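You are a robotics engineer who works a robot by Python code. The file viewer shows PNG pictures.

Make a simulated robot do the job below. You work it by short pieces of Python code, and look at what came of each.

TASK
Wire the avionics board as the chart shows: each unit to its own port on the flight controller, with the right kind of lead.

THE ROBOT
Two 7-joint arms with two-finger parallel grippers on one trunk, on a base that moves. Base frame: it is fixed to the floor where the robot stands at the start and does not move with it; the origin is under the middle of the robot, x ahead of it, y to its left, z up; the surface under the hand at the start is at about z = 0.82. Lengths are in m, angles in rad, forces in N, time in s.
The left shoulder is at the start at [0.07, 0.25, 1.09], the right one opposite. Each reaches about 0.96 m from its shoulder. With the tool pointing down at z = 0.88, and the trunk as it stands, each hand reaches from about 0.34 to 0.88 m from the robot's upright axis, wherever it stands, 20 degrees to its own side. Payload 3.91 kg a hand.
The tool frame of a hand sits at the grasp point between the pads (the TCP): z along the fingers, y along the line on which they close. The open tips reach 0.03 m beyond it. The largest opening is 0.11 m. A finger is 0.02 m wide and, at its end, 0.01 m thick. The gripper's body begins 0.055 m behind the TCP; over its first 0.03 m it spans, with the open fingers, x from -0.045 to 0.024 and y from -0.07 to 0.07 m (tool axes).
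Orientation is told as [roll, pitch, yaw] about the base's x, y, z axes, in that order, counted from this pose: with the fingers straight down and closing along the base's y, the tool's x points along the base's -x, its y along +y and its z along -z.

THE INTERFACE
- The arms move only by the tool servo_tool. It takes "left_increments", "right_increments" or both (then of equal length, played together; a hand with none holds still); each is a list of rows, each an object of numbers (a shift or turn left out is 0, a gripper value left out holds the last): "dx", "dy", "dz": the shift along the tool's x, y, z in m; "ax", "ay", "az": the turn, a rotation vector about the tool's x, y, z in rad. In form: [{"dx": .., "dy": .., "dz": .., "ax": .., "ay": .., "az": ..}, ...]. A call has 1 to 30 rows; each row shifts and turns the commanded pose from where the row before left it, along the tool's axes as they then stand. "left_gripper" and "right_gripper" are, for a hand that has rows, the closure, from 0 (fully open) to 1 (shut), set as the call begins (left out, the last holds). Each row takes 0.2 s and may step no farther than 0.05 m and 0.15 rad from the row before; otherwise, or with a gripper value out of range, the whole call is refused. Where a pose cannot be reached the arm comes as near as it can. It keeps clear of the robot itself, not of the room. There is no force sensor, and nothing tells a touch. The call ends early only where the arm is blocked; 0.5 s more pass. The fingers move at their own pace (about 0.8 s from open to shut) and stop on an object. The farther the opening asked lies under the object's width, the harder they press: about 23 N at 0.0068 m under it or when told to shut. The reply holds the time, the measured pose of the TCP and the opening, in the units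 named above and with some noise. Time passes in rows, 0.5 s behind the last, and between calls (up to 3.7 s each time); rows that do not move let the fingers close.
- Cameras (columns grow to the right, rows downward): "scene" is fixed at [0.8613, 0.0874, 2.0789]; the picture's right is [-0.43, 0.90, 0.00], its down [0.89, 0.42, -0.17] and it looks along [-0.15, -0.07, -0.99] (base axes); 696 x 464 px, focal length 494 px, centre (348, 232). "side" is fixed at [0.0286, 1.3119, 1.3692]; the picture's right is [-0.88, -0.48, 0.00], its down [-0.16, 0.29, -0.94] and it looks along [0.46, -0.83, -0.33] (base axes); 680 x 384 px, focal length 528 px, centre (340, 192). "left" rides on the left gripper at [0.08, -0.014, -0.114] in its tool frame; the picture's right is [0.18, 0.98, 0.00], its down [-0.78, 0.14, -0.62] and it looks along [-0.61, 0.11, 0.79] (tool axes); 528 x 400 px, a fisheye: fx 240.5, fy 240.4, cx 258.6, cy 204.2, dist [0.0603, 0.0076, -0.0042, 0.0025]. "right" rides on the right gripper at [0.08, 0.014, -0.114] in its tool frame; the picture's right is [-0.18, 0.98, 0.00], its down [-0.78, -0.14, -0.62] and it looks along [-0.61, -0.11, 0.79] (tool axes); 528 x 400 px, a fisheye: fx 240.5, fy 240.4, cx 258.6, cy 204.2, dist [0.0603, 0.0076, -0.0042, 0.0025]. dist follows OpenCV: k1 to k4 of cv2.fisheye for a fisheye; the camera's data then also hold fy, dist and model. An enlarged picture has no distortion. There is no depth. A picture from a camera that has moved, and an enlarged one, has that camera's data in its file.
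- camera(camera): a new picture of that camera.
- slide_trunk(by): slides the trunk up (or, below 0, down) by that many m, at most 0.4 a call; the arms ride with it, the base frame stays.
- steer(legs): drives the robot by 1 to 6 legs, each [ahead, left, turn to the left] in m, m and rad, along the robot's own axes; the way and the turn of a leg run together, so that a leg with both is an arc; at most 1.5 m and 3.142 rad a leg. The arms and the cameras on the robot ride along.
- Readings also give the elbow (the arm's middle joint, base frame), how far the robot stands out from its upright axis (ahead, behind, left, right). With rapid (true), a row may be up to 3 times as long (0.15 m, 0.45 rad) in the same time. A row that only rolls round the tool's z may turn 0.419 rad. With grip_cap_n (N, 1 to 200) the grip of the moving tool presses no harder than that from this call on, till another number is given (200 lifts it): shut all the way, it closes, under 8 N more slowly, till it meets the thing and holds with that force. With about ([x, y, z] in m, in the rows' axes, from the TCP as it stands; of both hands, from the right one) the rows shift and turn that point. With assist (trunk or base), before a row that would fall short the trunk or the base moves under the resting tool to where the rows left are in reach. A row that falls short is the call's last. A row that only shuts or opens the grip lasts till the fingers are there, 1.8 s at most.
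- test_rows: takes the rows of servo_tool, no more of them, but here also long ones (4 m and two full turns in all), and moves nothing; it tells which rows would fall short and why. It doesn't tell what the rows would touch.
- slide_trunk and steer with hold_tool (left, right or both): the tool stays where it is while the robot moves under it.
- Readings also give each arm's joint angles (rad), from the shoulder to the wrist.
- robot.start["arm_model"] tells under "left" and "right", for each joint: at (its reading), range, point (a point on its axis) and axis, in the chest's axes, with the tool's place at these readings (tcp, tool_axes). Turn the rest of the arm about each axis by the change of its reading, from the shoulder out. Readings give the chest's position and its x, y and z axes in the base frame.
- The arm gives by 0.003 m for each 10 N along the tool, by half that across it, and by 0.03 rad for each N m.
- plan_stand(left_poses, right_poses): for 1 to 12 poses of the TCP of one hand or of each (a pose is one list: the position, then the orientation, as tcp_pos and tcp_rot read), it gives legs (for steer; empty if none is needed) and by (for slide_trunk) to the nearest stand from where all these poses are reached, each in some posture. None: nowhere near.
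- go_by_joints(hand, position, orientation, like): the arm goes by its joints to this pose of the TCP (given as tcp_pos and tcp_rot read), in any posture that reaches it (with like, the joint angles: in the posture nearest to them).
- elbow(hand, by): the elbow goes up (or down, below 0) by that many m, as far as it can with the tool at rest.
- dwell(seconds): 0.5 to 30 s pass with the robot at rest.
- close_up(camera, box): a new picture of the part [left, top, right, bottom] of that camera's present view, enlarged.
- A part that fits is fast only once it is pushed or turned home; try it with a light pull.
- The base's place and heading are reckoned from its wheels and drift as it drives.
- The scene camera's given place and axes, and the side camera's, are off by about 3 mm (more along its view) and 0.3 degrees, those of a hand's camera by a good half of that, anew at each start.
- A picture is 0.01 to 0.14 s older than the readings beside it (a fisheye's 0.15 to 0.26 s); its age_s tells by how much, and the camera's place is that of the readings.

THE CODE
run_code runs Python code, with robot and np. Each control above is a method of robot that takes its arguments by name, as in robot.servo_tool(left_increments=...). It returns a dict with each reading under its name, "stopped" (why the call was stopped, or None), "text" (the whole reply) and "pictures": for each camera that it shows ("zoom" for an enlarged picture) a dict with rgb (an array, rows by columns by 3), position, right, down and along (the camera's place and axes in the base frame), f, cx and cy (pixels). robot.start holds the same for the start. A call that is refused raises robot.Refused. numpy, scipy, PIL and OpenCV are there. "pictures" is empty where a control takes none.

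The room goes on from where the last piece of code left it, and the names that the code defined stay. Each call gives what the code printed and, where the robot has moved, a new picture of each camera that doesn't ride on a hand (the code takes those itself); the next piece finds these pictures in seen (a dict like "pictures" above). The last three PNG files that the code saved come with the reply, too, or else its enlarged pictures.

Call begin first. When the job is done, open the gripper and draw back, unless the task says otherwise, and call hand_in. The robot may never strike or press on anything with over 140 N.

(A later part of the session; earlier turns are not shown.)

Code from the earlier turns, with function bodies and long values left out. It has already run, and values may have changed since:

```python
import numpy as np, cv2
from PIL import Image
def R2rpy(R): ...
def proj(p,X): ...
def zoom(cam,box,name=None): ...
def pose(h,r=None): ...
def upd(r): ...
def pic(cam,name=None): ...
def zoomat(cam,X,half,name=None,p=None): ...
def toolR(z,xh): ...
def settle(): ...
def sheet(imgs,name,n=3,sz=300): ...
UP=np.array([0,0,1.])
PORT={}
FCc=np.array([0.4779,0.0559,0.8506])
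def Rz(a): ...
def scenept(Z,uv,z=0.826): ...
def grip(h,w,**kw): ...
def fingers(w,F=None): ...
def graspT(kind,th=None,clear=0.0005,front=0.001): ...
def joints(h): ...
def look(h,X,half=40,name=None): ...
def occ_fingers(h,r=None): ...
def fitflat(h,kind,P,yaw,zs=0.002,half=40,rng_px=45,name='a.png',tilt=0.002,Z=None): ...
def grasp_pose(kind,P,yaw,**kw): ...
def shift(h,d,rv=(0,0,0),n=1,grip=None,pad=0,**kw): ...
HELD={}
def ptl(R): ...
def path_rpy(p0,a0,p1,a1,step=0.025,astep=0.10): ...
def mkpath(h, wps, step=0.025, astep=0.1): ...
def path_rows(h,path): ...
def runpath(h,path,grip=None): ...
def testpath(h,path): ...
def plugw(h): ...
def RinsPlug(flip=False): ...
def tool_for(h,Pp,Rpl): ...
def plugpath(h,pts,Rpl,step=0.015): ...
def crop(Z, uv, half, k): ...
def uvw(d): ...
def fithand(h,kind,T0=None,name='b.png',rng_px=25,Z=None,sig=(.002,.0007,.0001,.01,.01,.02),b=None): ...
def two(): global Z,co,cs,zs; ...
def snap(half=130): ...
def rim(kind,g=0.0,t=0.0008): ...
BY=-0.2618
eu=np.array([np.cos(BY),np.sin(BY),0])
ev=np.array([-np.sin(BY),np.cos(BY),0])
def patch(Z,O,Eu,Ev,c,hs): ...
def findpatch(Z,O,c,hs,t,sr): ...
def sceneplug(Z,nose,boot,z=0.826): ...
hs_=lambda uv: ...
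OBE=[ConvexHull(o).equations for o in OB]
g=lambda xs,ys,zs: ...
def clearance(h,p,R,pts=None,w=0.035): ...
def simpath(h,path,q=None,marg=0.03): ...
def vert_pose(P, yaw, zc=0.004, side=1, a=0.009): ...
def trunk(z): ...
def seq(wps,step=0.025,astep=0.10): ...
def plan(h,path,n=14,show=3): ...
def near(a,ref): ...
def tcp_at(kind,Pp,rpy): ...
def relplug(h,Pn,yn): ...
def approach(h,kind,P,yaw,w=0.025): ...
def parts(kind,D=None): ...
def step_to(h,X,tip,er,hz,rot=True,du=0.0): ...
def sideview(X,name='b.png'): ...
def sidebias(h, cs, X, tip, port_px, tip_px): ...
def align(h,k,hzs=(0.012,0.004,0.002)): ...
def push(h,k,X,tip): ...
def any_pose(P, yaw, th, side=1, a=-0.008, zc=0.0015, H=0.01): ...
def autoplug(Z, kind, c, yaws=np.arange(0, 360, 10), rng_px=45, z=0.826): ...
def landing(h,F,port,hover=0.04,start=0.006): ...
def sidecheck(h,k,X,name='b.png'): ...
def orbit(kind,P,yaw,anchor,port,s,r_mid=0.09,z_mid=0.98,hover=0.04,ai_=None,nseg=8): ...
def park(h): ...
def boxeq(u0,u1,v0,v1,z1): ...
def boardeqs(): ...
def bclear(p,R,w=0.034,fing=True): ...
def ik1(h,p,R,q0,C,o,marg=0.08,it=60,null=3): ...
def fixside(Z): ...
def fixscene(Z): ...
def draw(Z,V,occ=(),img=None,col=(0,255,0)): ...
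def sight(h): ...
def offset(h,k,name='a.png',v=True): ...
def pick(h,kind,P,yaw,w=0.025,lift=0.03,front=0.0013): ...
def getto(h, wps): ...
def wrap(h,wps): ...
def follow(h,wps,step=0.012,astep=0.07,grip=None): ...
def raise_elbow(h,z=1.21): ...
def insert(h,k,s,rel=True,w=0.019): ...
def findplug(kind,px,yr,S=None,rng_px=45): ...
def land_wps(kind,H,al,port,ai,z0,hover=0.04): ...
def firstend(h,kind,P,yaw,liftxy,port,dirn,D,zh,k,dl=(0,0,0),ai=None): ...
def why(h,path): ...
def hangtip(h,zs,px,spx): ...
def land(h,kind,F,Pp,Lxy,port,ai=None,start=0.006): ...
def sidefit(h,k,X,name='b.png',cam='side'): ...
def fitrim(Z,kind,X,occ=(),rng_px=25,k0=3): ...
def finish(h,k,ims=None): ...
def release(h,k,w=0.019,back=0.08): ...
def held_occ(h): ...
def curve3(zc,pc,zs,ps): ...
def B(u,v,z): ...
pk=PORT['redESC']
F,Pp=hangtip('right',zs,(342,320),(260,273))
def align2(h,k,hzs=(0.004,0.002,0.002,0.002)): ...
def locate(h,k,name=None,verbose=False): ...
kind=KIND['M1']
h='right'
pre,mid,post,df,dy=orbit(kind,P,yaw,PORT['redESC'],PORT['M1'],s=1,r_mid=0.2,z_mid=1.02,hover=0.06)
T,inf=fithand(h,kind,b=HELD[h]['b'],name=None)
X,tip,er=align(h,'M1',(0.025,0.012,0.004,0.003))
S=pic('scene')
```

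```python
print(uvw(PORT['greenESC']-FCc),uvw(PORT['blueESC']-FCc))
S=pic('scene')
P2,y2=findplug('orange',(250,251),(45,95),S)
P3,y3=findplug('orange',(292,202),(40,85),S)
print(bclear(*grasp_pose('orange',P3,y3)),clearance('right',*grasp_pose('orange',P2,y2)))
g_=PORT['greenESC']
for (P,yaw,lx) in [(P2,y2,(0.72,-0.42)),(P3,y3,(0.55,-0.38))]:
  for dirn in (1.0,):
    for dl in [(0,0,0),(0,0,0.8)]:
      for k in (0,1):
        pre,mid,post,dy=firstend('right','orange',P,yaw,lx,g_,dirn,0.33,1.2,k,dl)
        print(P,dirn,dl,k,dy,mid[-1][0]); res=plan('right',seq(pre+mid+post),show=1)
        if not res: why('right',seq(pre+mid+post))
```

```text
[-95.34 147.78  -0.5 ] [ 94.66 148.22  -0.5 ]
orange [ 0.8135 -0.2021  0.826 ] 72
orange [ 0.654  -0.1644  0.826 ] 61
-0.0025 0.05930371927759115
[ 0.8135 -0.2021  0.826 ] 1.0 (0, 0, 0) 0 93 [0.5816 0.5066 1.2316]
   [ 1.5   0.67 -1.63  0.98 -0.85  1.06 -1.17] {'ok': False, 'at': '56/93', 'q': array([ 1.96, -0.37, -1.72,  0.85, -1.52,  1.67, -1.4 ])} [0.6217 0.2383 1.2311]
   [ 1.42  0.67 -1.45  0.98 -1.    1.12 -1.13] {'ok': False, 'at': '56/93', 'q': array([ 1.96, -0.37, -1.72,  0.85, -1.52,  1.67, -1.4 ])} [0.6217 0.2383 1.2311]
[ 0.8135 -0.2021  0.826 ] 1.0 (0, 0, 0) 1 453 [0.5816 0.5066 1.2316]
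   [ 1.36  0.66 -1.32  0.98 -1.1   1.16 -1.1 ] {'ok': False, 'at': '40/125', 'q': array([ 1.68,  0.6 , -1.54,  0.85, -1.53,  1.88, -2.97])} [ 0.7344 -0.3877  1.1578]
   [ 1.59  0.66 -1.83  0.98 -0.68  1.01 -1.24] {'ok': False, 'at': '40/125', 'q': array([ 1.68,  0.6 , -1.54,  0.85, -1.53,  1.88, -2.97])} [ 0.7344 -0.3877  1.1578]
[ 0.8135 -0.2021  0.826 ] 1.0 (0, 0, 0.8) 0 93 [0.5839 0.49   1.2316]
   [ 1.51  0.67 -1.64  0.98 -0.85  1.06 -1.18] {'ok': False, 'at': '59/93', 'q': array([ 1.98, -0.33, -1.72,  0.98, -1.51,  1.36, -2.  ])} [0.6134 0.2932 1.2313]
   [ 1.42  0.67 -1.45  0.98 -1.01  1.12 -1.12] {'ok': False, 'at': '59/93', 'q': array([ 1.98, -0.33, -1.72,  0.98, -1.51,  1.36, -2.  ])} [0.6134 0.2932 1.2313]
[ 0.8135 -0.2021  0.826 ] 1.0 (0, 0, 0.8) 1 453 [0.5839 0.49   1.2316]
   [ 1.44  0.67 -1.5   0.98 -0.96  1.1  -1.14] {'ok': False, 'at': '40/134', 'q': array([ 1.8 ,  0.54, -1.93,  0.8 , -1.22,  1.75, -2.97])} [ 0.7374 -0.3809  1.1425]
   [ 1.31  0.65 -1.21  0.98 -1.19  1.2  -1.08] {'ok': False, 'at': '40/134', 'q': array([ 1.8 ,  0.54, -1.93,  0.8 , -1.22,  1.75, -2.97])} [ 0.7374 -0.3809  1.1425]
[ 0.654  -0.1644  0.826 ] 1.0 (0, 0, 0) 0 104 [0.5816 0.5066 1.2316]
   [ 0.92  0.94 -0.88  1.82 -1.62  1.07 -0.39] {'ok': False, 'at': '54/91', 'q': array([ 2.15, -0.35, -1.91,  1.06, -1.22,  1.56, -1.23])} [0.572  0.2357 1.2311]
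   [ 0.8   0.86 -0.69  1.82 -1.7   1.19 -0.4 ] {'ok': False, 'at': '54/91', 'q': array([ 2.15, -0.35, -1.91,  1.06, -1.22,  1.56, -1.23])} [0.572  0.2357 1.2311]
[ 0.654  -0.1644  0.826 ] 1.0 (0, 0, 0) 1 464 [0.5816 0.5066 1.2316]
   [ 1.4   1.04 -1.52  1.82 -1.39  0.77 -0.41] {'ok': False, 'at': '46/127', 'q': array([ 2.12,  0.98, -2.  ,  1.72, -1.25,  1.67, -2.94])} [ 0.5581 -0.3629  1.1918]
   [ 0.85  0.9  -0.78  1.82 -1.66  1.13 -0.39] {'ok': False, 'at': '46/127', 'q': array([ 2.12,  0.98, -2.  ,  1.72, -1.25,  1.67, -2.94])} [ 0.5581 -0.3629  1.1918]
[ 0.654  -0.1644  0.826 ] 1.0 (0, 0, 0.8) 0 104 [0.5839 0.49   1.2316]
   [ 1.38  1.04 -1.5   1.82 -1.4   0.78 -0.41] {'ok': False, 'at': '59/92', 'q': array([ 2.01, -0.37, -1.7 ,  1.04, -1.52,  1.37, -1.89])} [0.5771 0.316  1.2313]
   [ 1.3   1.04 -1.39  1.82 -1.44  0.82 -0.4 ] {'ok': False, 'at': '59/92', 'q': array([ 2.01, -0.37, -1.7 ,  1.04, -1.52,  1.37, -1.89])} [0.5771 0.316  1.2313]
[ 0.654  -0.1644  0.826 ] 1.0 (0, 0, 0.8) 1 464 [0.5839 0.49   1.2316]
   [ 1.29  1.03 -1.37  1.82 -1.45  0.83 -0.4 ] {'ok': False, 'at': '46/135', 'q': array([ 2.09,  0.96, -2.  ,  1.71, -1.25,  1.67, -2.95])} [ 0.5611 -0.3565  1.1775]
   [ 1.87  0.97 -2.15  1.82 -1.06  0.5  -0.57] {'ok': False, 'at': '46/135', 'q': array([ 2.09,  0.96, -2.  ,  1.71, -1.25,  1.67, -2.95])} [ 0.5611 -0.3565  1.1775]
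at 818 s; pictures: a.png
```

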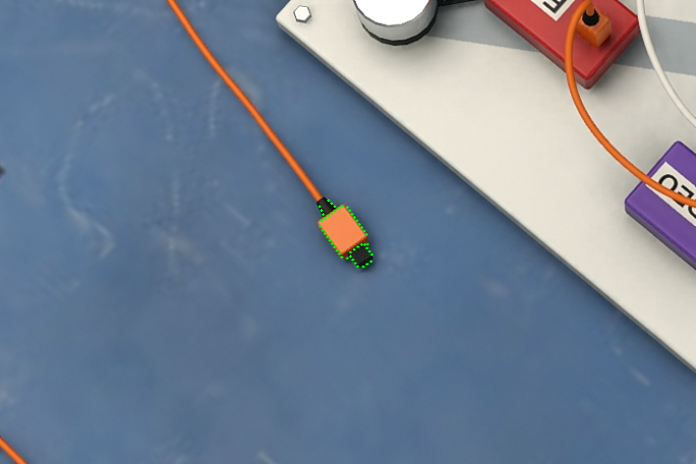

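```python
park('right')
def leanR(th,side=1,yaw=0):
    # closing along u, camera on the left (side=1); th>0: body leans toward the robot
    Q=Rz(yaw); z=np.sin(th)*eu-np.cos(th)*UP
    return Q@toolR(z,side*ev)
def tipwp(X,R,d=0.024): return (X-R[:,2]*d,R2rpy(R))
G=B(114,119,26)
wps=[tipwp(G+[0,0,0.27],leanR(0)),tipwp(G+[0,0,0.08],leanR(0)),tipwp(G,leanR(0))]
for a in np.radians([20,45,70,95,120,140,160]):
    wps.append(tipwp(B(9+102*np.cos(a),119,28+100*np.sin(a)),leanR(a/np.radians(160)*0.8)))
print([np.round(w[1],2) for w in wps])
res=plan('left',seq(wps))
if not res: why('left',seq(wps))
zc=zoomat('scene',PORT['blueESC']+[-0.03,-0.02,0.03],40,'a.png'); zs=zoomat('side',PORT['blueESC']+[-0.03,-0.02,0.03],45,'b.png')
for z_,nm,fx in ((zc,'a.png',fixscene),(zs,'b.png',fixside)):
    im=z_['rgb'].copy(); q=proj(fx(z_),G); cv2.circle(im,(int(q[0]),int(q[1])),6,(255,0,0),2); Image.fromarray(im).save(nm)
```

```text
right at [ 0.452  -0.4726  1.1975] err mm [ 2.  -2.6 -2.5] rot err [0.003 0.    0.008] q [ 1.95  1.54 -1.57  2.13 -1.58  1.68 -2.31] w 0.019
[array([ 0.  ,  0.  , -1.83]), array([ 0.  ,  0.  , -1.83]), array([ 0.  ,  0.  , -1.83]), array([ 0.1 ,  0.  , -1.83]), array([ 0.23,  0.  , -1.83]), array([ 0.35,  0.  , -1.83]), array([ 0.48,  0.  , -1.83]), array([ 0.6 , -0.  , -1.83]), array([ 0.7 ,  0.  , -1.83]), array([ 0.8 ,  0.  , -1.83])]
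   [ 1.96  0.53 -1.85  1.58  1.9  -1.5  -0.85] {'ok': False, 'at': '24/27', 'q': array([ 1.52,  0.98, -2.01,  2.47,  0.48, -1.19, -0.05])} [0.427  0.1927 0.9609]
   [ 1.85  0.55 -1.7   1.58  1.81 -1.59 -0.82] {'ok': False, 'at': '24/27', 'q': array([ 1.52,  0.98, -2.01,  2.47,  0.48, -1.19, -0.05])} [0.427  0.1927 0.9609]
at 824 s; pictures: scene, side, a.png, b.png
```

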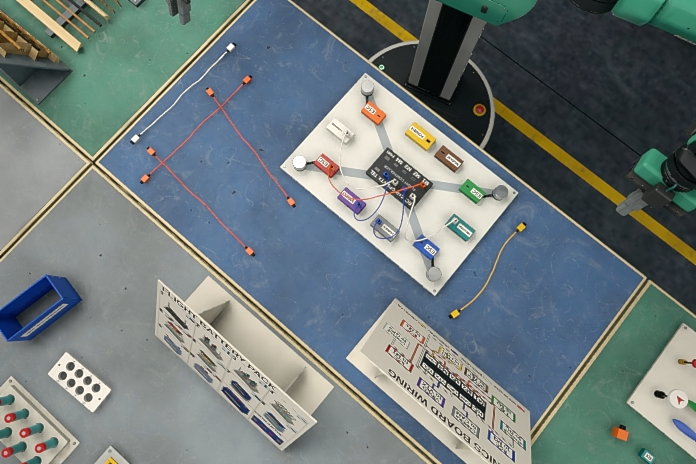

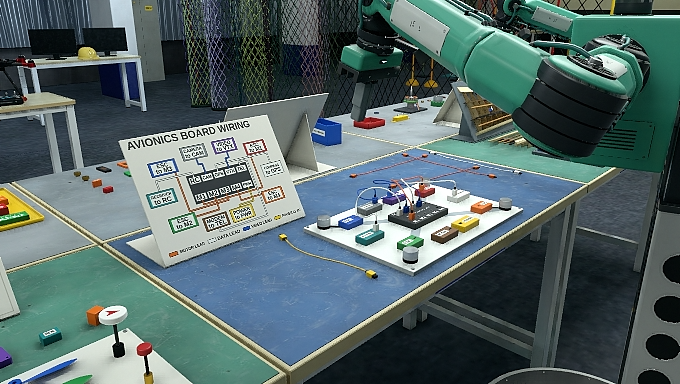

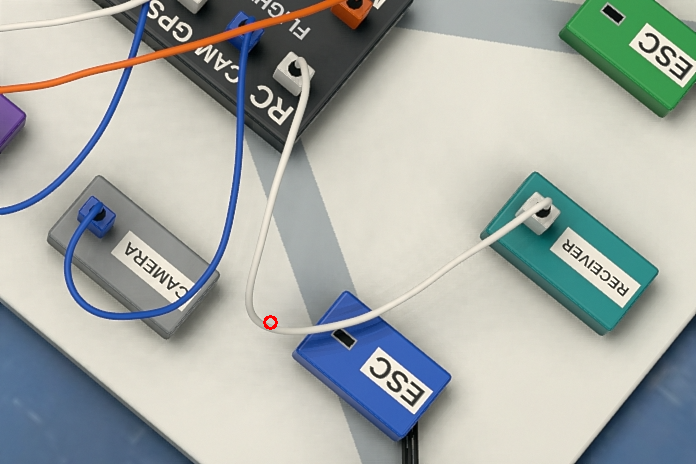

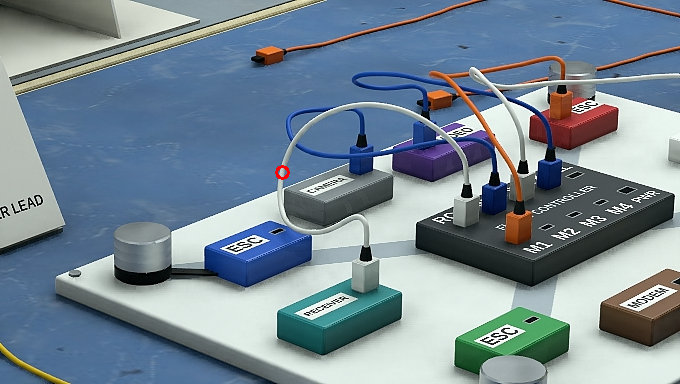

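```python
trunk(1.34)
h='left'
G=B(115,120,25)
wps=[tipwp(G+[0,0,0.27],leanR(0)),tipwp(G+[0,0,0.09],leanR(0)),tipwp(G,leanR(0))]
for a in np.radians([20,45,70,95,120,140,160]):
    wps.append(tipwp(B(9+102*np.cos(a),119,28+100*np.sin(a)),leanR(a/np.radians(160)*0.7)))
res=plan('left',seq(wps))
if not res: why('left',seq(wps))
else:
    getto(h,wps); follow(h,wps[1:2],grip=1-0.024/0.11); settle()
    L=look(h,G,70); im=L['rgb'].copy(); q=proj(L,G); cv2.circle(im,(int(q[0]),int(q[1])),6,(255,0,0),2); Image.fromarray(im).save('a.png')
    zoomat('side',G+[0,0,0.02],60,'b.png')
```

```text
chest [0.0038, 0.0002, 1.338] [0.4481 0.4674 1.203 ] [ 0.4523 -0.4736  1.1981]
start [ 1.79  0.55 -1.83  1.62  1.75 -1.42 -0.81] {'ok': True, 'margin': np.float64(0.17), 'elbow': np.float64(1.22), 'clear': np.float64(0.106), 'q': array([ 1.08,  0.97, -2.  ,  2.32, -0.01, -1.14,  0.04])}
start [ 1.47  0.56 -1.38  1.62  1.49 -1.71 -0.79] {'ok': True, 'margin': np.float64(0.17), 'elbow': np.float64(1.21), 'clear': np.float64(0.106), 'q': array([ 1.01,  0.99, -1.92,  2.32, -0.  , -1.14, -0.01])}
start [ 2.2   0.3  -2.49  1.62  2.28 -0.98 -1.03] {'ok': True, 'margin': np.float64(0.14), 'elbow': np.float64(1.22), 'clear': np.float64(0.106), 'q': array([ 1.08,  0.97, -2.  ,  2.32, -0.01, -1.14,  0.04])}
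by rows {'ok': True, 'margin': np.float64(0.17), 'elbow': np.float64(1.22), 'clear': np.float64(0.106), 'q': array([ 1.08,  0.97, -2.  ,  2.32, -0.01, -1.14,  0.04])}
left at [0.624  0.1433 1.169 ] err mm [ 4.   1.3 -0.3] rot err [ 0.004 -0.001  0.005] q [ 1.67  0.58 -1.67  1.62  1.65 -1.53 -0.79] w 0.0
left at [0.6181 0.1414 0.9885] err mm [-1.9 -0.6 -0.8] rot err [-0.002 -0.001 -0.003] q [ 1.43  0.54 -1.78  1.56  1.44 -1.28 -0.79] w 0.024
at 834 s; pictures: scene, side, a.png, b.png
```

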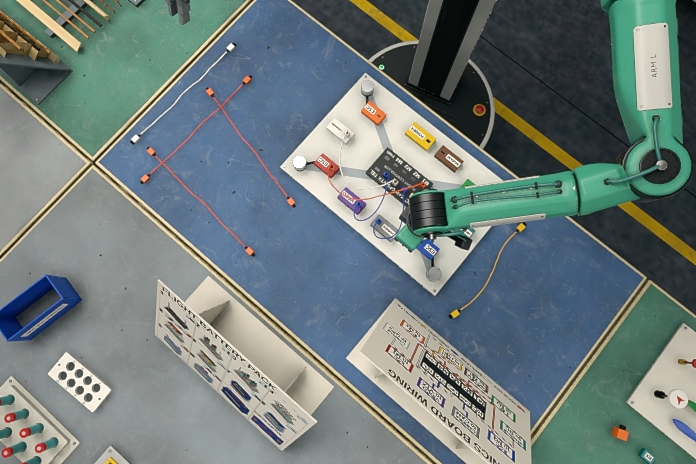

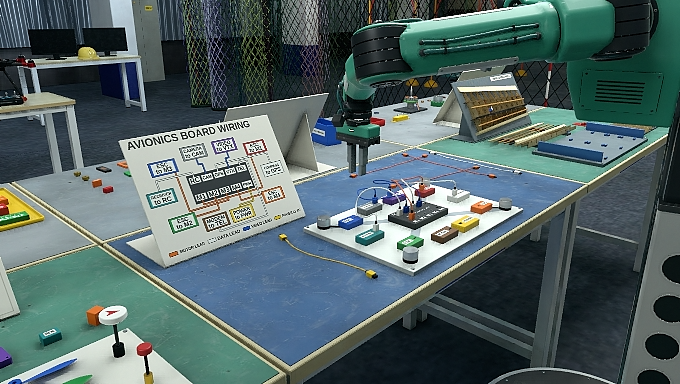

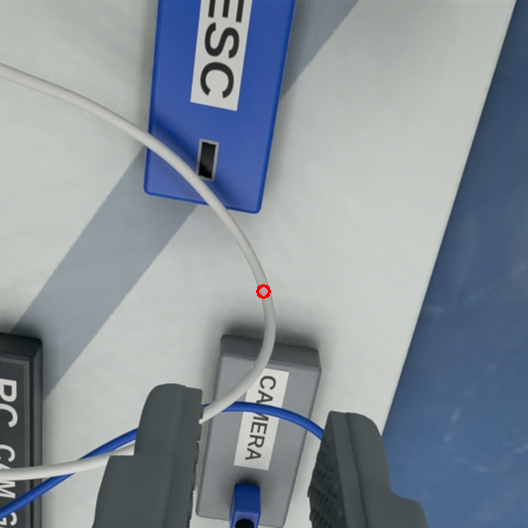

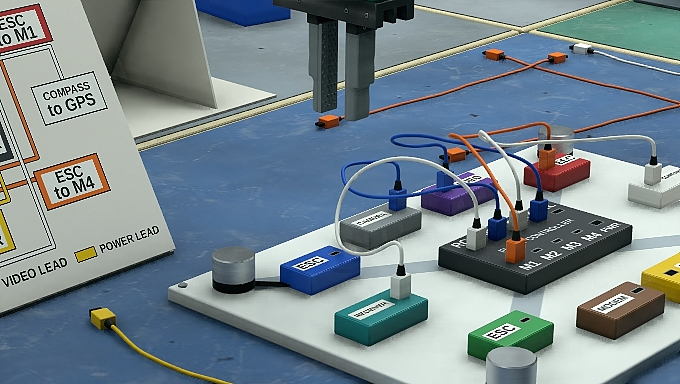

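```python
G=B(114,121,20)
follow(h,[tipwp(G,leanR(0))],0.008); settle()
L=look(h,G,70); i1=L['rgb']
r=grip(h,0.0); print(r['left_width'])
i2=look(h,G,70)['rgb']
arc=[tipwp(B(9+102*np.cos(a),120,26+100*np.sin(a)),leanR(a/np.radians(160)*0.7)) for a in np.radians([20,45,70,95,120,140,160])]
follow(h,arc[:2],0.008); settle()
sheet([i1,i2],'a.png',2,440)
zoomat('side',G+[-0.05,0,0.02],60,'b.png')
```

```text
left at [0.6211 0.1438 0.895 ] err mm [1.8 0.5 0.7] rot err [0.002 0.001 0.005] q [ 1.31  0.48 -1.85  1.41  1.39 -1.14 -0.82] w 0.024
0.0023
left at [0.5816 0.1511 0.9706] err mm [-1.2 -0.9  0.1] rot err [ 0.001 -0.001  0.001] q [ 1.41  0.65 -1.84  1.79  1.17 -1.12 -0.57] w 0.0023
at 842 s; pictures: scene, side, a.png, b.png
```

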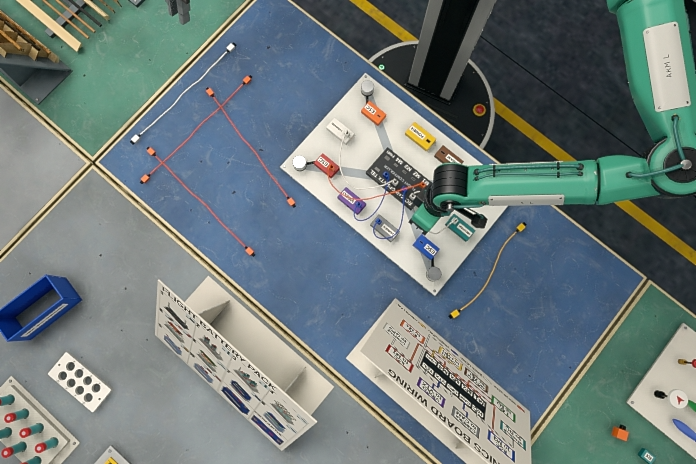

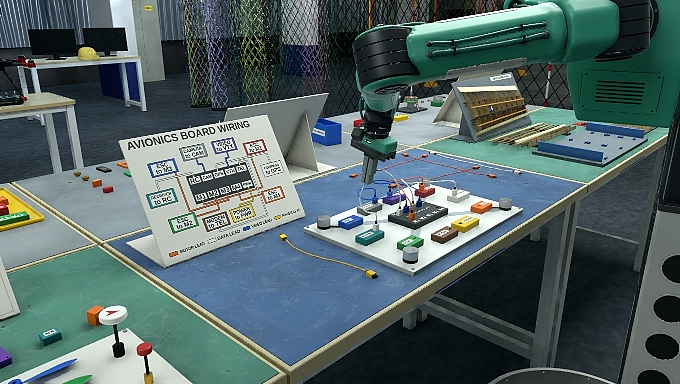

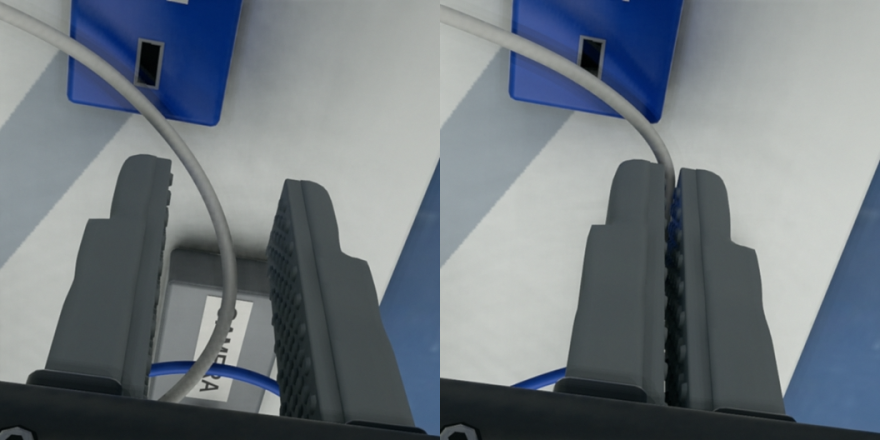

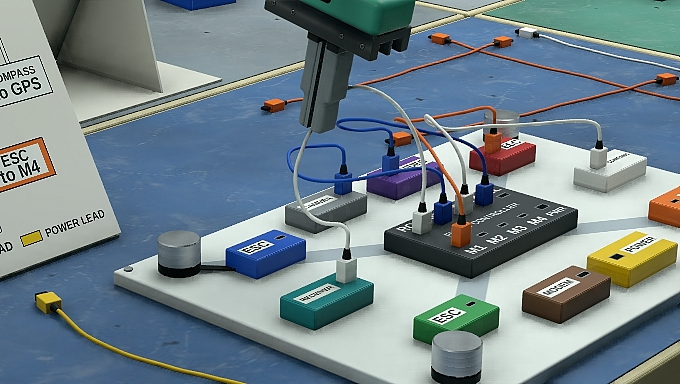

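```python
follow(h,arc[2:4],0.008); settle()
i1=zoomat('side',B(0,120,50),60)['rgb']
follow(h,arc[4:],0.008); settle()
i2=zoomat('side',B(0,120,50),60)['rgb']
sheet([i1,i2],'a.png',1,680)
```

```text
left at [0.5002 0.1744 0.9978] err mm [ 0.5  0.1 -0.1] rot err [-0.001 -0.004 -0.002] q [ 1.37  0.86 -1.87  2.17  0.78 -1.13 -0.29] w 0.0023
left at [0.4084 0.1997 0.9289] err mm [-1.7  1.4  0. ] rot err [-0.001  0.005 -0.001] q [ 1.04  0.99 -1.97  2.32 -0.02 -1.13  0.02] w 0.002
at 849 s; pictures: scene, side, a.png
```

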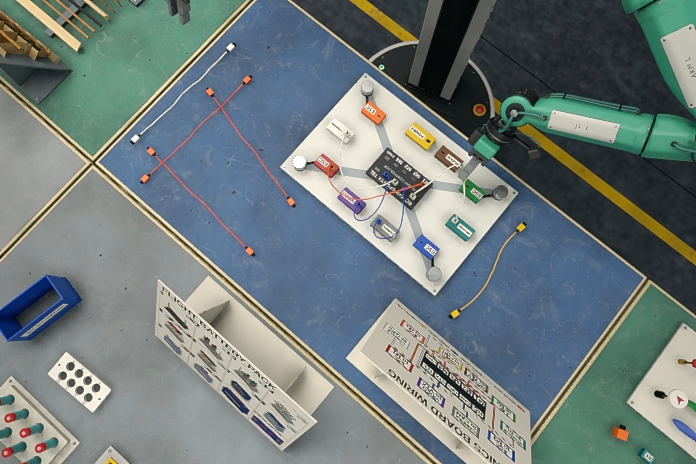

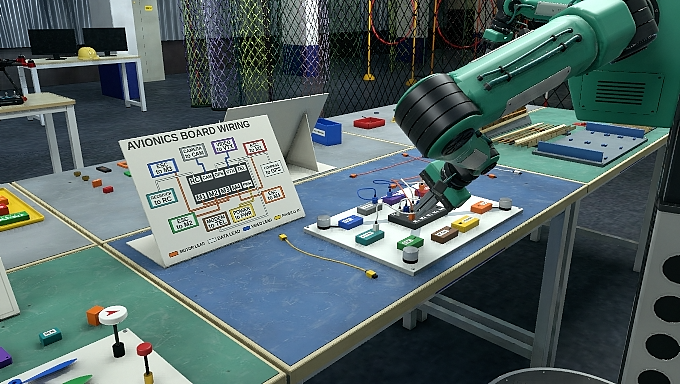

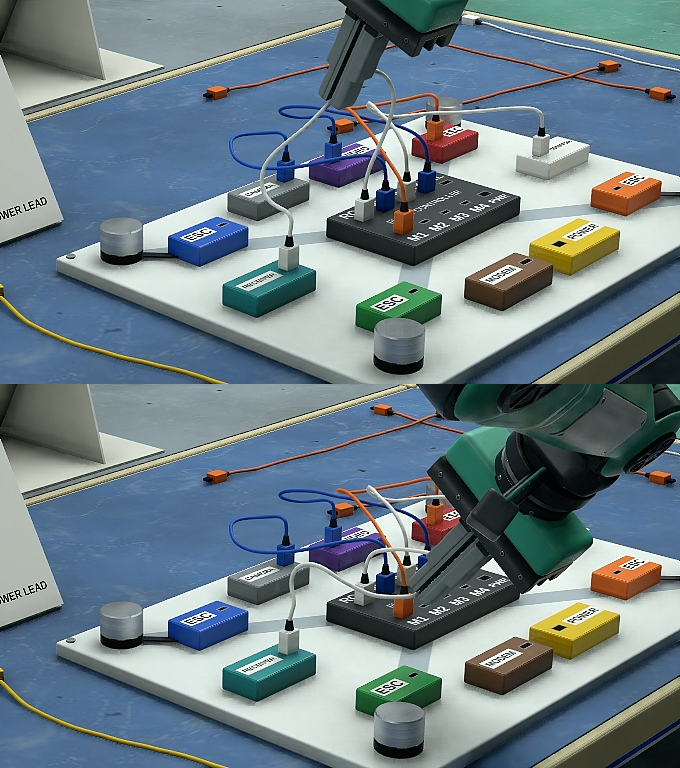

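```python
grip(h,0.03); p,R=pose(h)
shift(h,-R[:,2]*0.04+ev*0.01+[0,0,0.01],n=6,pad=1)
shift(h,[0.03,0.08,0.12],n=6,pad=1)
park('left'); upd(robot.dwell(seconds=2))
zoomat('side',B(0,120,30),60,'a.png'); zoomat('scene',B(0,100,30),65,'b.png')
```

```text
no park path
at 855 s; pictures: scene, side, a.png, b.png
```

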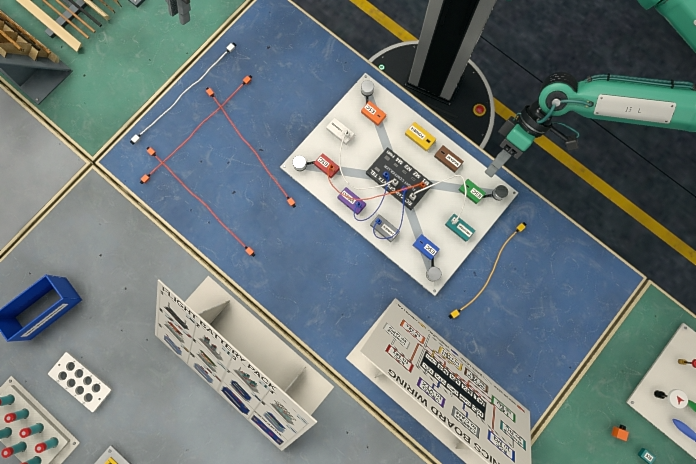

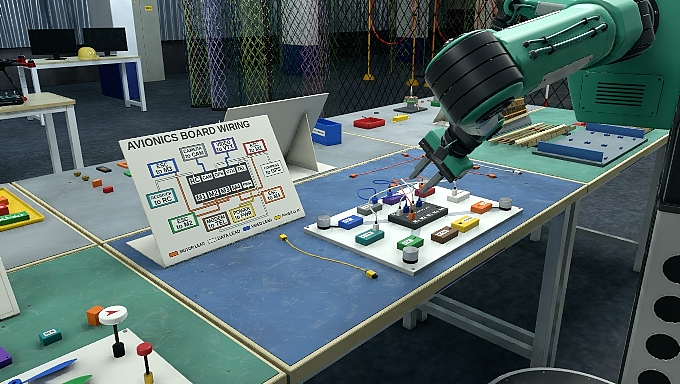

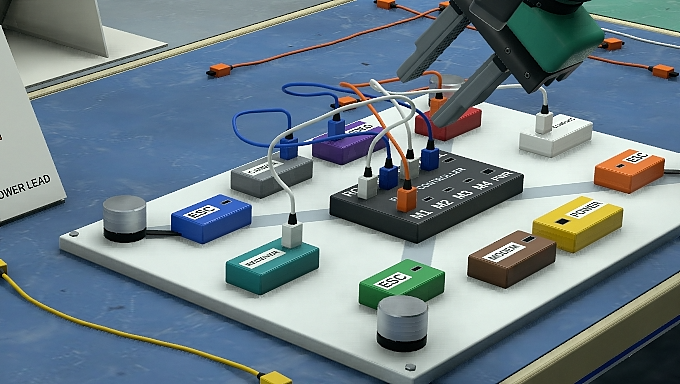

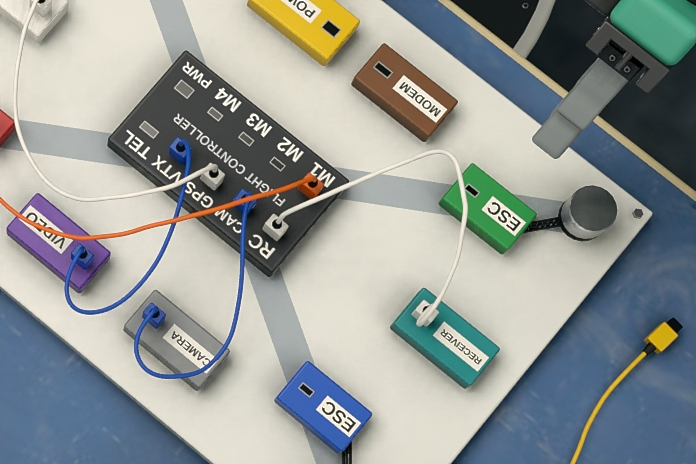

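```python
p,R=pose('left'); print(p,R2rpy(R),joints('left'))
follow('left',[(np.array([0.47,0.40,1.12]),np.array([0,0,-1.4])),(np.array([0.45,0.50,1.22]),np.array([0,-0.3,BY]))],0.025,0.1)
trunk(1.25)
h='right'; kind='orange'; b_=PORT['blueESC']
P,yaw=P2,y2
for dirn in (-0.75,):
    for dl in [(0,0,0),(0,0,0.5)]:
        pre,mid,post,dy=firstend('right','orange',P,yaw,(0.74,-0.45),b_,dirn,0.32,1.2,0,dl)
        print(P,dirn,dl,dy,mid[-1][0]); res=plan('right',seq(pre+mid+post),show=1)
        if not res: why('right',seq(pre+mid+post))
```

```text
[0.398  0.2463 1.0121] [ 0.695 -0.001 -1.833] [ 1.213  1.234 -1.953  2.519  0.166 -1.079 -0.129]
left at [0.4513 0.4988 1.2213] err mm [ 1.3 -1.2  1.3] rot err [-0.    -0.004 -0.006] q [ 1.72  1.66 -1.52  2.09  1.61 -1.45  0.17] w 0.0299
chest [0.002, -0.0007, 1.2534] [0.4511 0.499  1.2225] [ 0.4528 -0.4737  1.1985]
[ 0.8135 -0.2021  0.826 ] -0.75 (0, 0, 0) 93 [ 0.8211 -0.038   1.2316]
start [ 1.8   0.54 -2.38  0.95 -0.12  0.93 -1.5 ] {'ok': True, 'margin': np.float64(0.17), 'elbow': np.float64(1.12), 'clear': np.float64(0.059), 'q': array([ 1.33, -0.23, -1.88,  1.22, -2.32,  1.42, -1.23])}
[ 0.8135 -0.2021  0.826 ] -0.75 (0, 0, 0.5) 93 [ 0.821  -0.0486  1.2316]
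start [ 1.78  0.56 -2.31  0.95 -0.19  0.94 -1.47] {'ok': True, 'margin': np.float64(0.17), 'elbow': np.float64(1.12), 'clear': np.float64(0.059), 'q': array([ 1.33, -0.23, -1.89,  1.22, -2.31,  1.42, -1.22])}
at 861 s; pictures: scene, side
```

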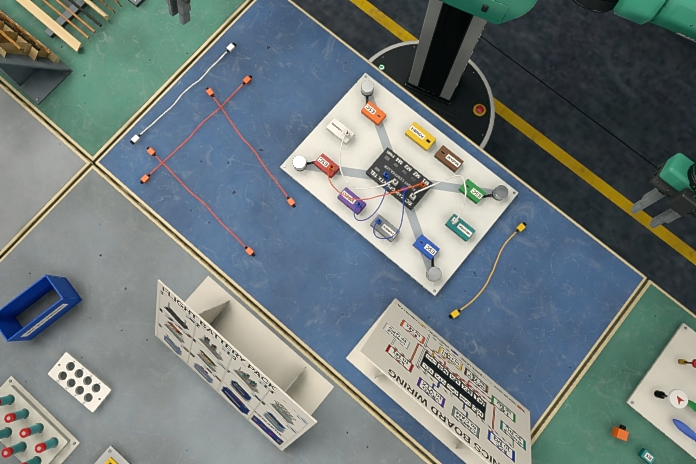

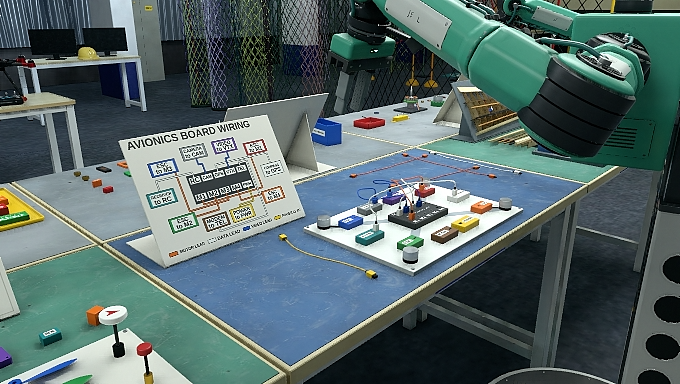

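```python
pre,mid,post,dy=firstend('right','orange',P,yaw,(0.72,-0.51),b_,-0.75,0.32,1.2,0,(0,0,0))
pre=[(np.r_[pre[0][0][:2]+[-0.04,0],1.15],pre[0][1])]+pre
getto(h,pre+mid+post)
P,yaw,inf=approach(h,kind,P,yaw)
assert inf['inl']>0.6
P,yaw=pick(h,kind,P,yaw,front=0.0009)
```

```text
by rows {'ok': True, 'margin': np.float64(0.17), 'elbow': np.float64(1.11), 'clear': np.float64(0.059), 'q': array([ 1.33, -0.23, -1.88,  1.22, -2.32,  1.42, -1.23])}
right at [ 0.7513 -0.2724  1.151 ] err mm [0.1 1.5 1. ] rot err [-0.005  0.003  0.002] q [ 1.65  0.81 -1.6   1.22 -0.92  1.13 -0.98] w 0.019
hover [ 0.8136 -0.2023  0.8259] 1.237 {'n': 141, 'inl': 0.86, 'med': 0.26, 'tilt': [-0.0, 0.0]}
low [ 0.8126 -0.2031  0.8255] 1.236 {'n': 157, 'inl': 0.85, 'med': 0.28, 'tilt': [-0.0, 0.0]}
  tcp in plug [-30.8    0.02  21.62] a at contact depth -30.08 0.85
  tcp in plug [-31.06   0.72  20.25] a at contact depth -31.01 0.86
  tcp in plug [-31.93   0.28  20.07] a at contact depth -31.97 0.84
width 0.0131
in hand {'n': 93, 'inl': 0.98, 'med': 0.32, 'tcp_in_plug': [-30.97, 0.13, 20.16], 'rot': [0.008, 0.002, 0.011]} 0.0131
free-range fit [-31.13, 0.1, 20.46]
at 877 s; pictures: scene, side, a.png, b.png
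```

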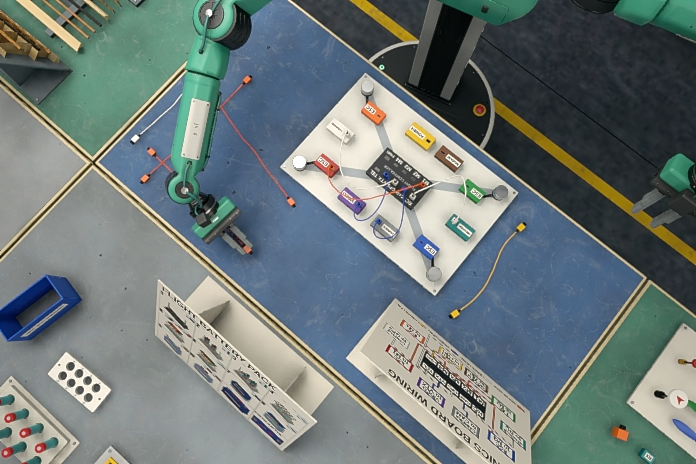

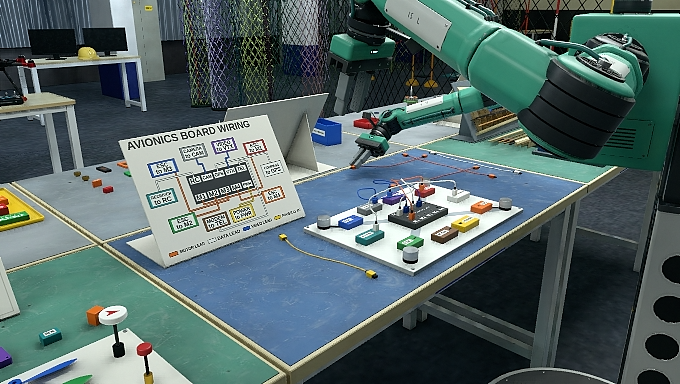

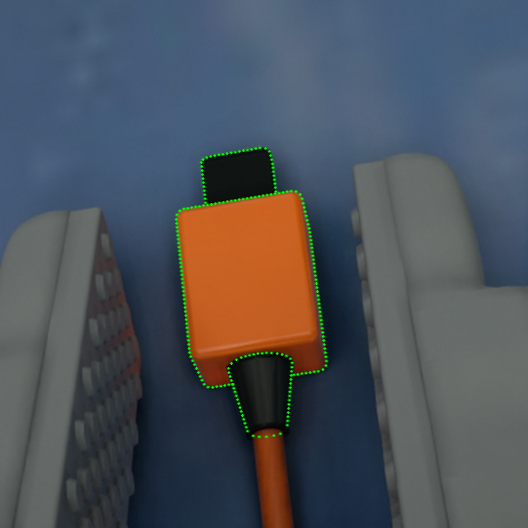

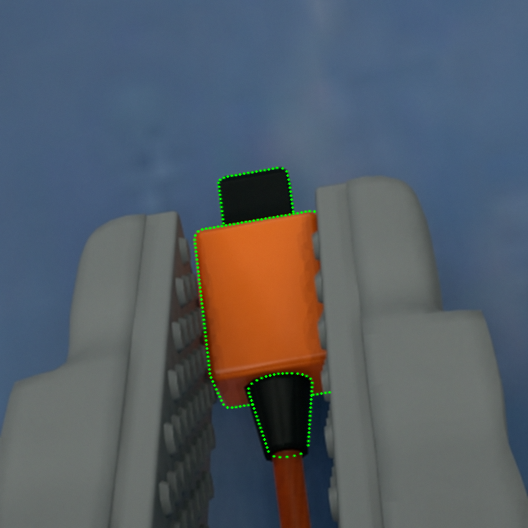

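```python
print(graspT(kind,front=0.0009)[1],graspT(kind,front=0.0)[1])
Rp,tp=HELD[h]['T']; 
for v in fingers(0.0131): print(np.round(((v-tp)@Rp)[:,0].max()*1000,2))
```

```text
[-0.0315  0.      0.0215] [-0.0306  0.      0.0215]
-0.31
-0.47
-22.24
-22.55
at 877 s; pictures: none, as the robot has not moved
```

```python
shift(h,[0,0,-0.0295],n=5,pad=2); grip(h,0.025); shift(h,[0,0,0.004],pad=1)
P,yaw=pick(h,kind,P,yaw,front=0.0014)
```

```text
low [ 0.8127 -0.2031  0.8262] 1.248 {'n': 158, 'inl': 0.85, 'med': 0.33, 'tilt': [-0.001, 0.0]}
  tcp in plug [-31.56  -0.55  22.46] a at contact depth -30.43 0.85
  tcp in plug [-32.59  -0.04  19.84] a at contact depth -32.74 0.86
  tcp in plug [-32.13  -0.71  19.85] a at contact depth -32.28 0.85
width 0.013
in hand {'n': 94, 'inl': 0.93, 'med': 0.35, 'tcp_in_plug': [-33.16, -0.08, 20.13], 'rot': [-0.006, -0.004, 0.015]} 0.013
free-range fit [-32.62, 0.03, 19.14]
at 886 s; pictures: scene, side, a.png, b.png
```

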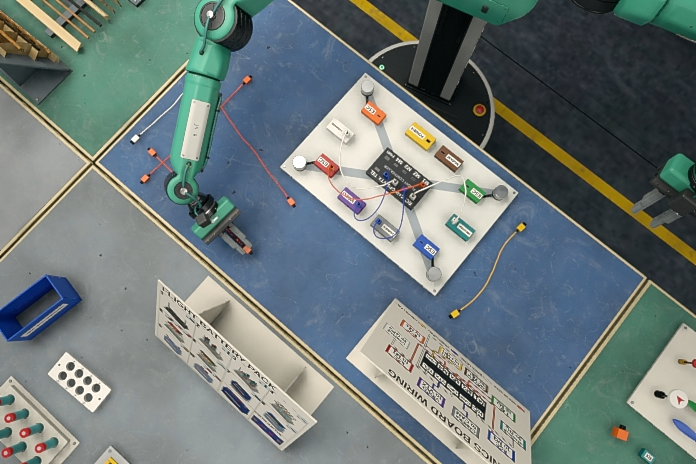

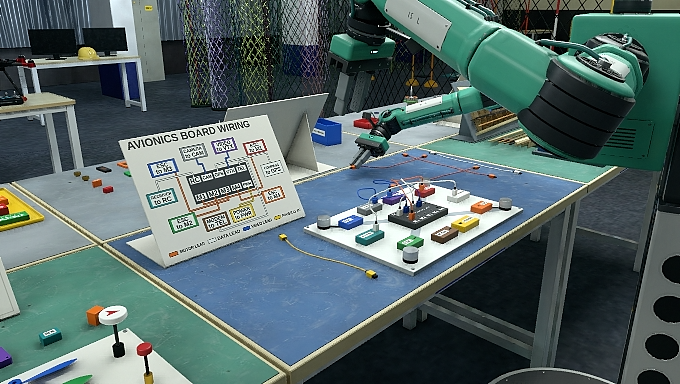

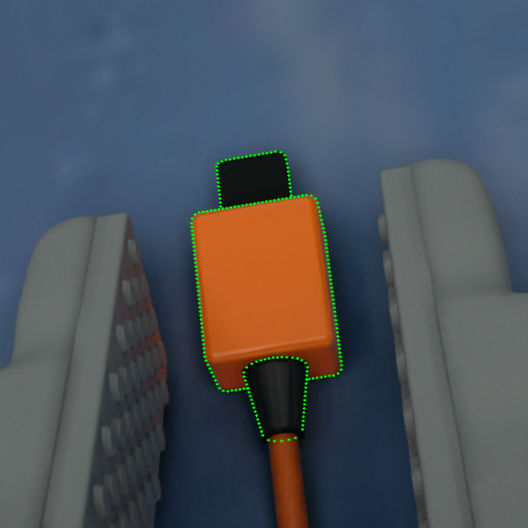

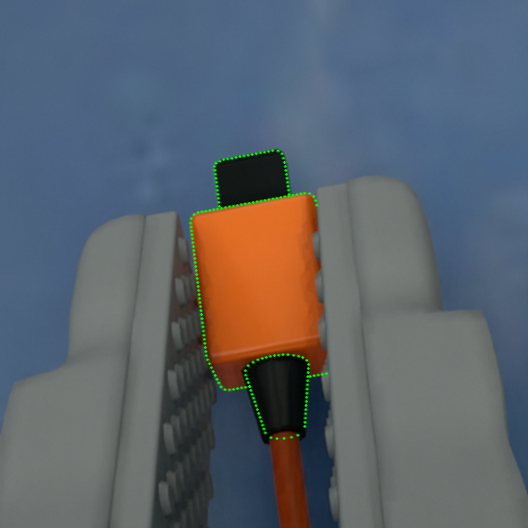

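```python
follow(h,mid[:2]); upd(robot.dwell(seconds=1))
i1=zoom('side',[330,40,560,200])['rgb']
follow(h,mid[2:],0.008); upd(robot.dwell(seconds=5))
Pp,_=plugw(h); zs=zoomat('side',Pp+[0.02,-0.02,-0.3],50,'b.png'); Image.fromarray(i1).save('a.png'); print(Pp)
```

```text
right at [ 0.7198 -0.5099  1.2279] err mm [-0.2  0.1 -2.1] rot err [0.001 0.001 0.001] q [ 1.95  0.77 -1.85  0.86 -1.36  1.73 -1.84] w 0.0129
right at [ 0.8214 -0.0376  1.2318] err mm [0.3 0.4 0.2] rot err [ 0.     0.004 -0.003] q [ 1.92  0.11 -1.86  0.98 -1.7   1.3  -1.98] w 0.0129
[ 0.8393 -0.0461  1.1989]
at 915 s; pictures: scene, side, b.png, a.png
```

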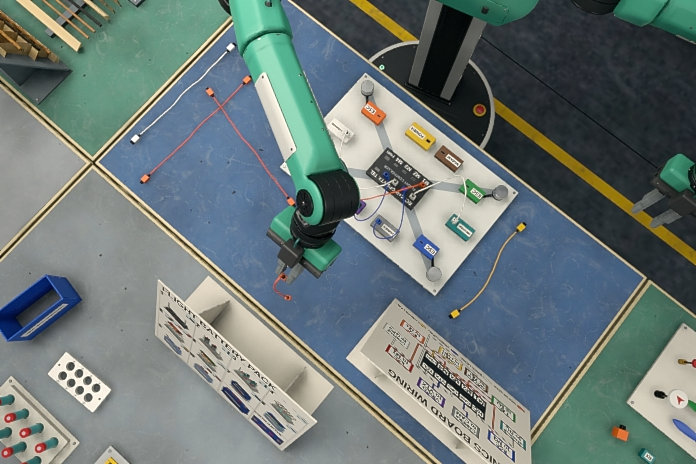

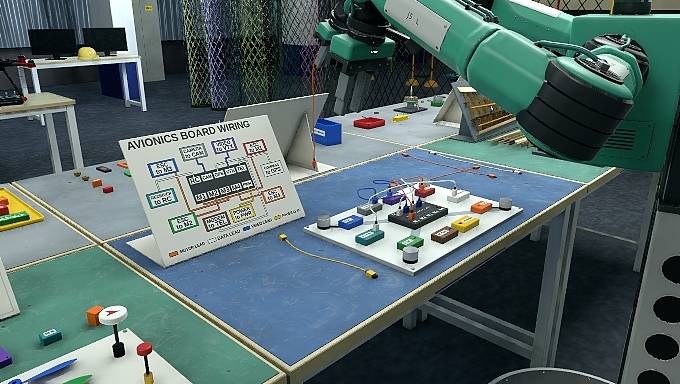

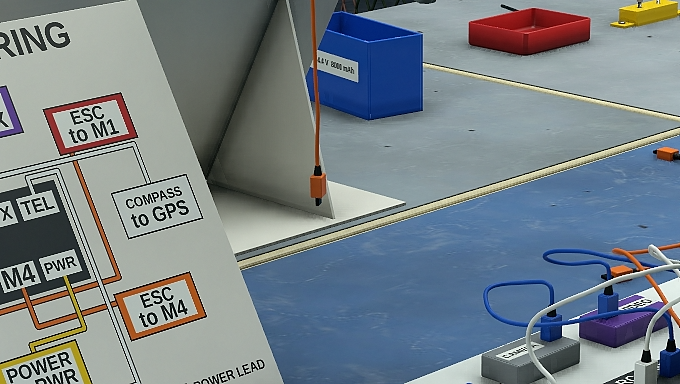

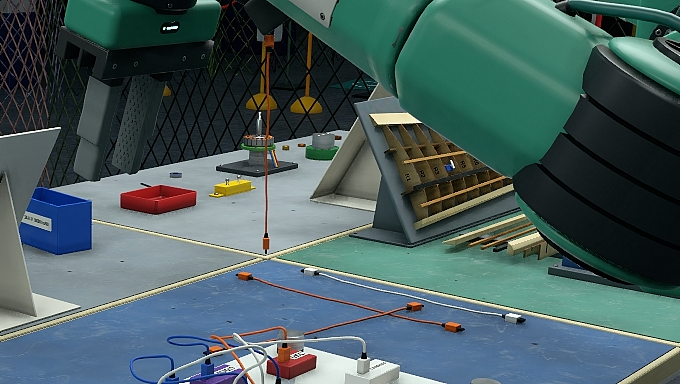

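```python
F,Pp=hangtip(h,zs,(318,204),(287,297))
land(h,kind,F,Pp,(0.862,-0.062),b_)
zoom('scene',[240,140,500,330],'a.png'); zoom('side',[290,130,520,280],'b.png')
```

```text
free tip [ 0.8736 -0.0646  0.8824] [array([ 1.2, -0.1]), array([0. , 0.4])] [ 0.0344 -0.0184 -0.3164]
right at [ 0.808  -0.0369  1.1745] err mm [ 1.   1.1 -0.6] rot err [ 0. -0.  0.] q [ 1.87  0.14 -1.9   1.1  -1.76  1.24 -1.86] w 0.0129
right at [0.589  0.1802 0.9216] err mm [ 2.   0.1 -0.1] rot err [ 0.     0.004 -0.004] q [ 1.56 -0.26 -2.04  1.31 -2.06  1.33 -1.12] w 0.0129
{'n': 93, 'inl': 0.87, 'med': 0.45, 'tcp_in_plug': [-33.2, 0.1, 20.13], 'rot': [0.001, -0.006, -0.0]}
at 938 s; pictures: scene, side, a.png, b.png
```

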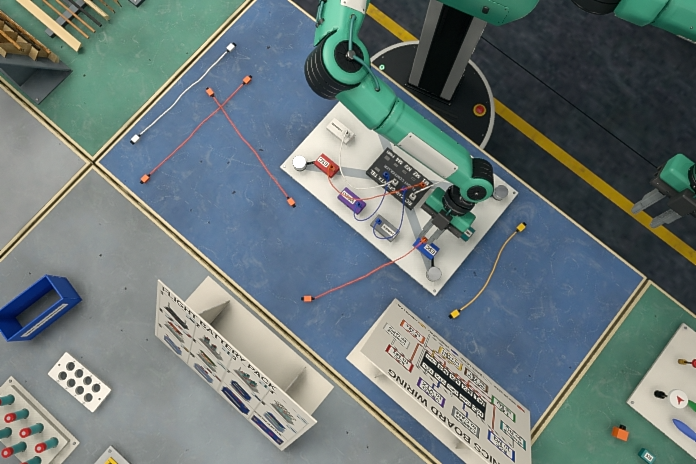

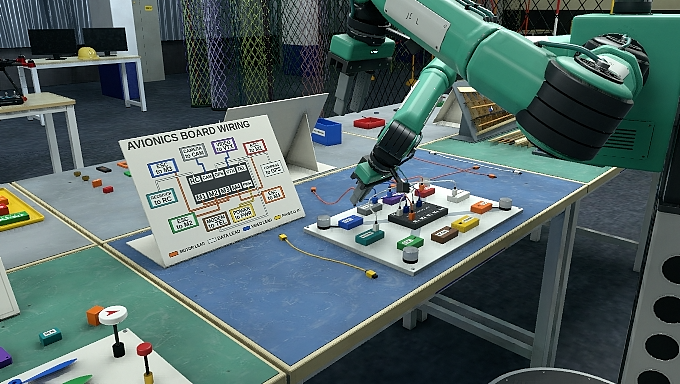

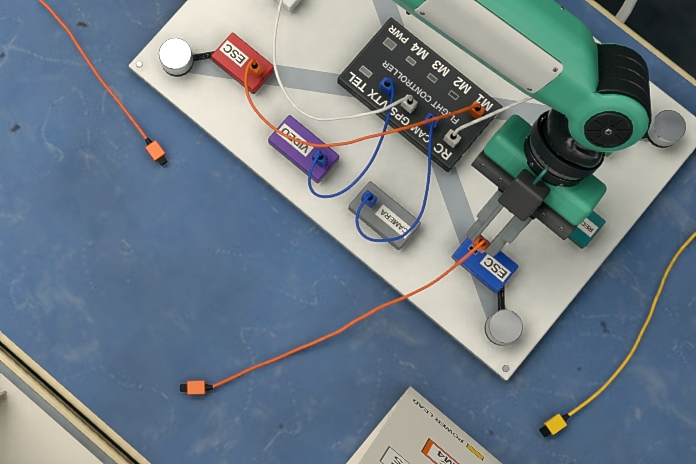

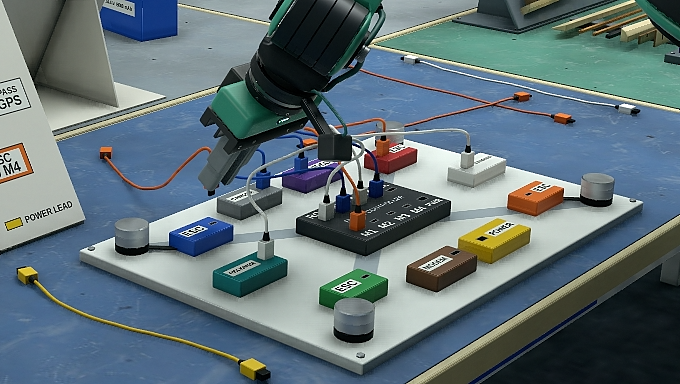

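```python
X,tip,er=align(h,'blueESC',(0.022,0.012,0.004,0.003))
s=sidefit(h,'blueESC',X)
zoomat('side',B(0,130,40),55,'c.png')
```

```text
blueESC tip-port uvz [ 0.87  1.38 30.32] turn [ 0.013 -0.011 -0.001] n=3 rim=True res=0.03 su=0.32 d=[-0.63 -1.12 -0.16] rv=[-0.001  0.     0.002]
blueESC tip-port uvz [ 0.07 -0.63 21.26] turn [ 0.007  0.003 -0.003] n=3 rim=True res=0.02 su=0.33 d=[-1.56 -2.35  0.65] rv=[-0.001  0.     0.003]
blueESC tip-port uvz [-0.   -0.25 13.08] turn [-0.005  0.007 -0.005] n=3 rim=True res=0.02 su=0.33 d=[-0.41 -0.26 -0.55] rv=[-0.001  0.     0.003]
blueESC tip-port uvz [-0.53  0.72  4.08] turn [ 0.001 -0.002  0.007] n=3 rim=True res=0.04 su=0.32 d=[-0.44 -1.07 -1.  ] rv=[-0.002  0.     0.006]
blueESC tip-port uvz [0.76 0.42 3.65] turn [ 0.001 -0.002  0.004] n=3 rim=True res=0.02 su=0.32 d=[-0.97 -1.7  -0.07] rv=[-0.001  0.     0.003]
blueESC tip-port uvz [-0.26 -0.34  1.39] turn [ 0.001 -0.002  0.006] n=3 rim=True res=0.03 su=0.32 d=[-0.13 -2.95  0.49] rv=[-0.001  0.     0.005]
side: along sight 0.1 mm -> tip-port [-0.17 -0.35  1.34] rim shift 3 12 px per mm [-10.2   3.8]
at 941 s; pictures: scene, side, a.png, b.png, c.png
```

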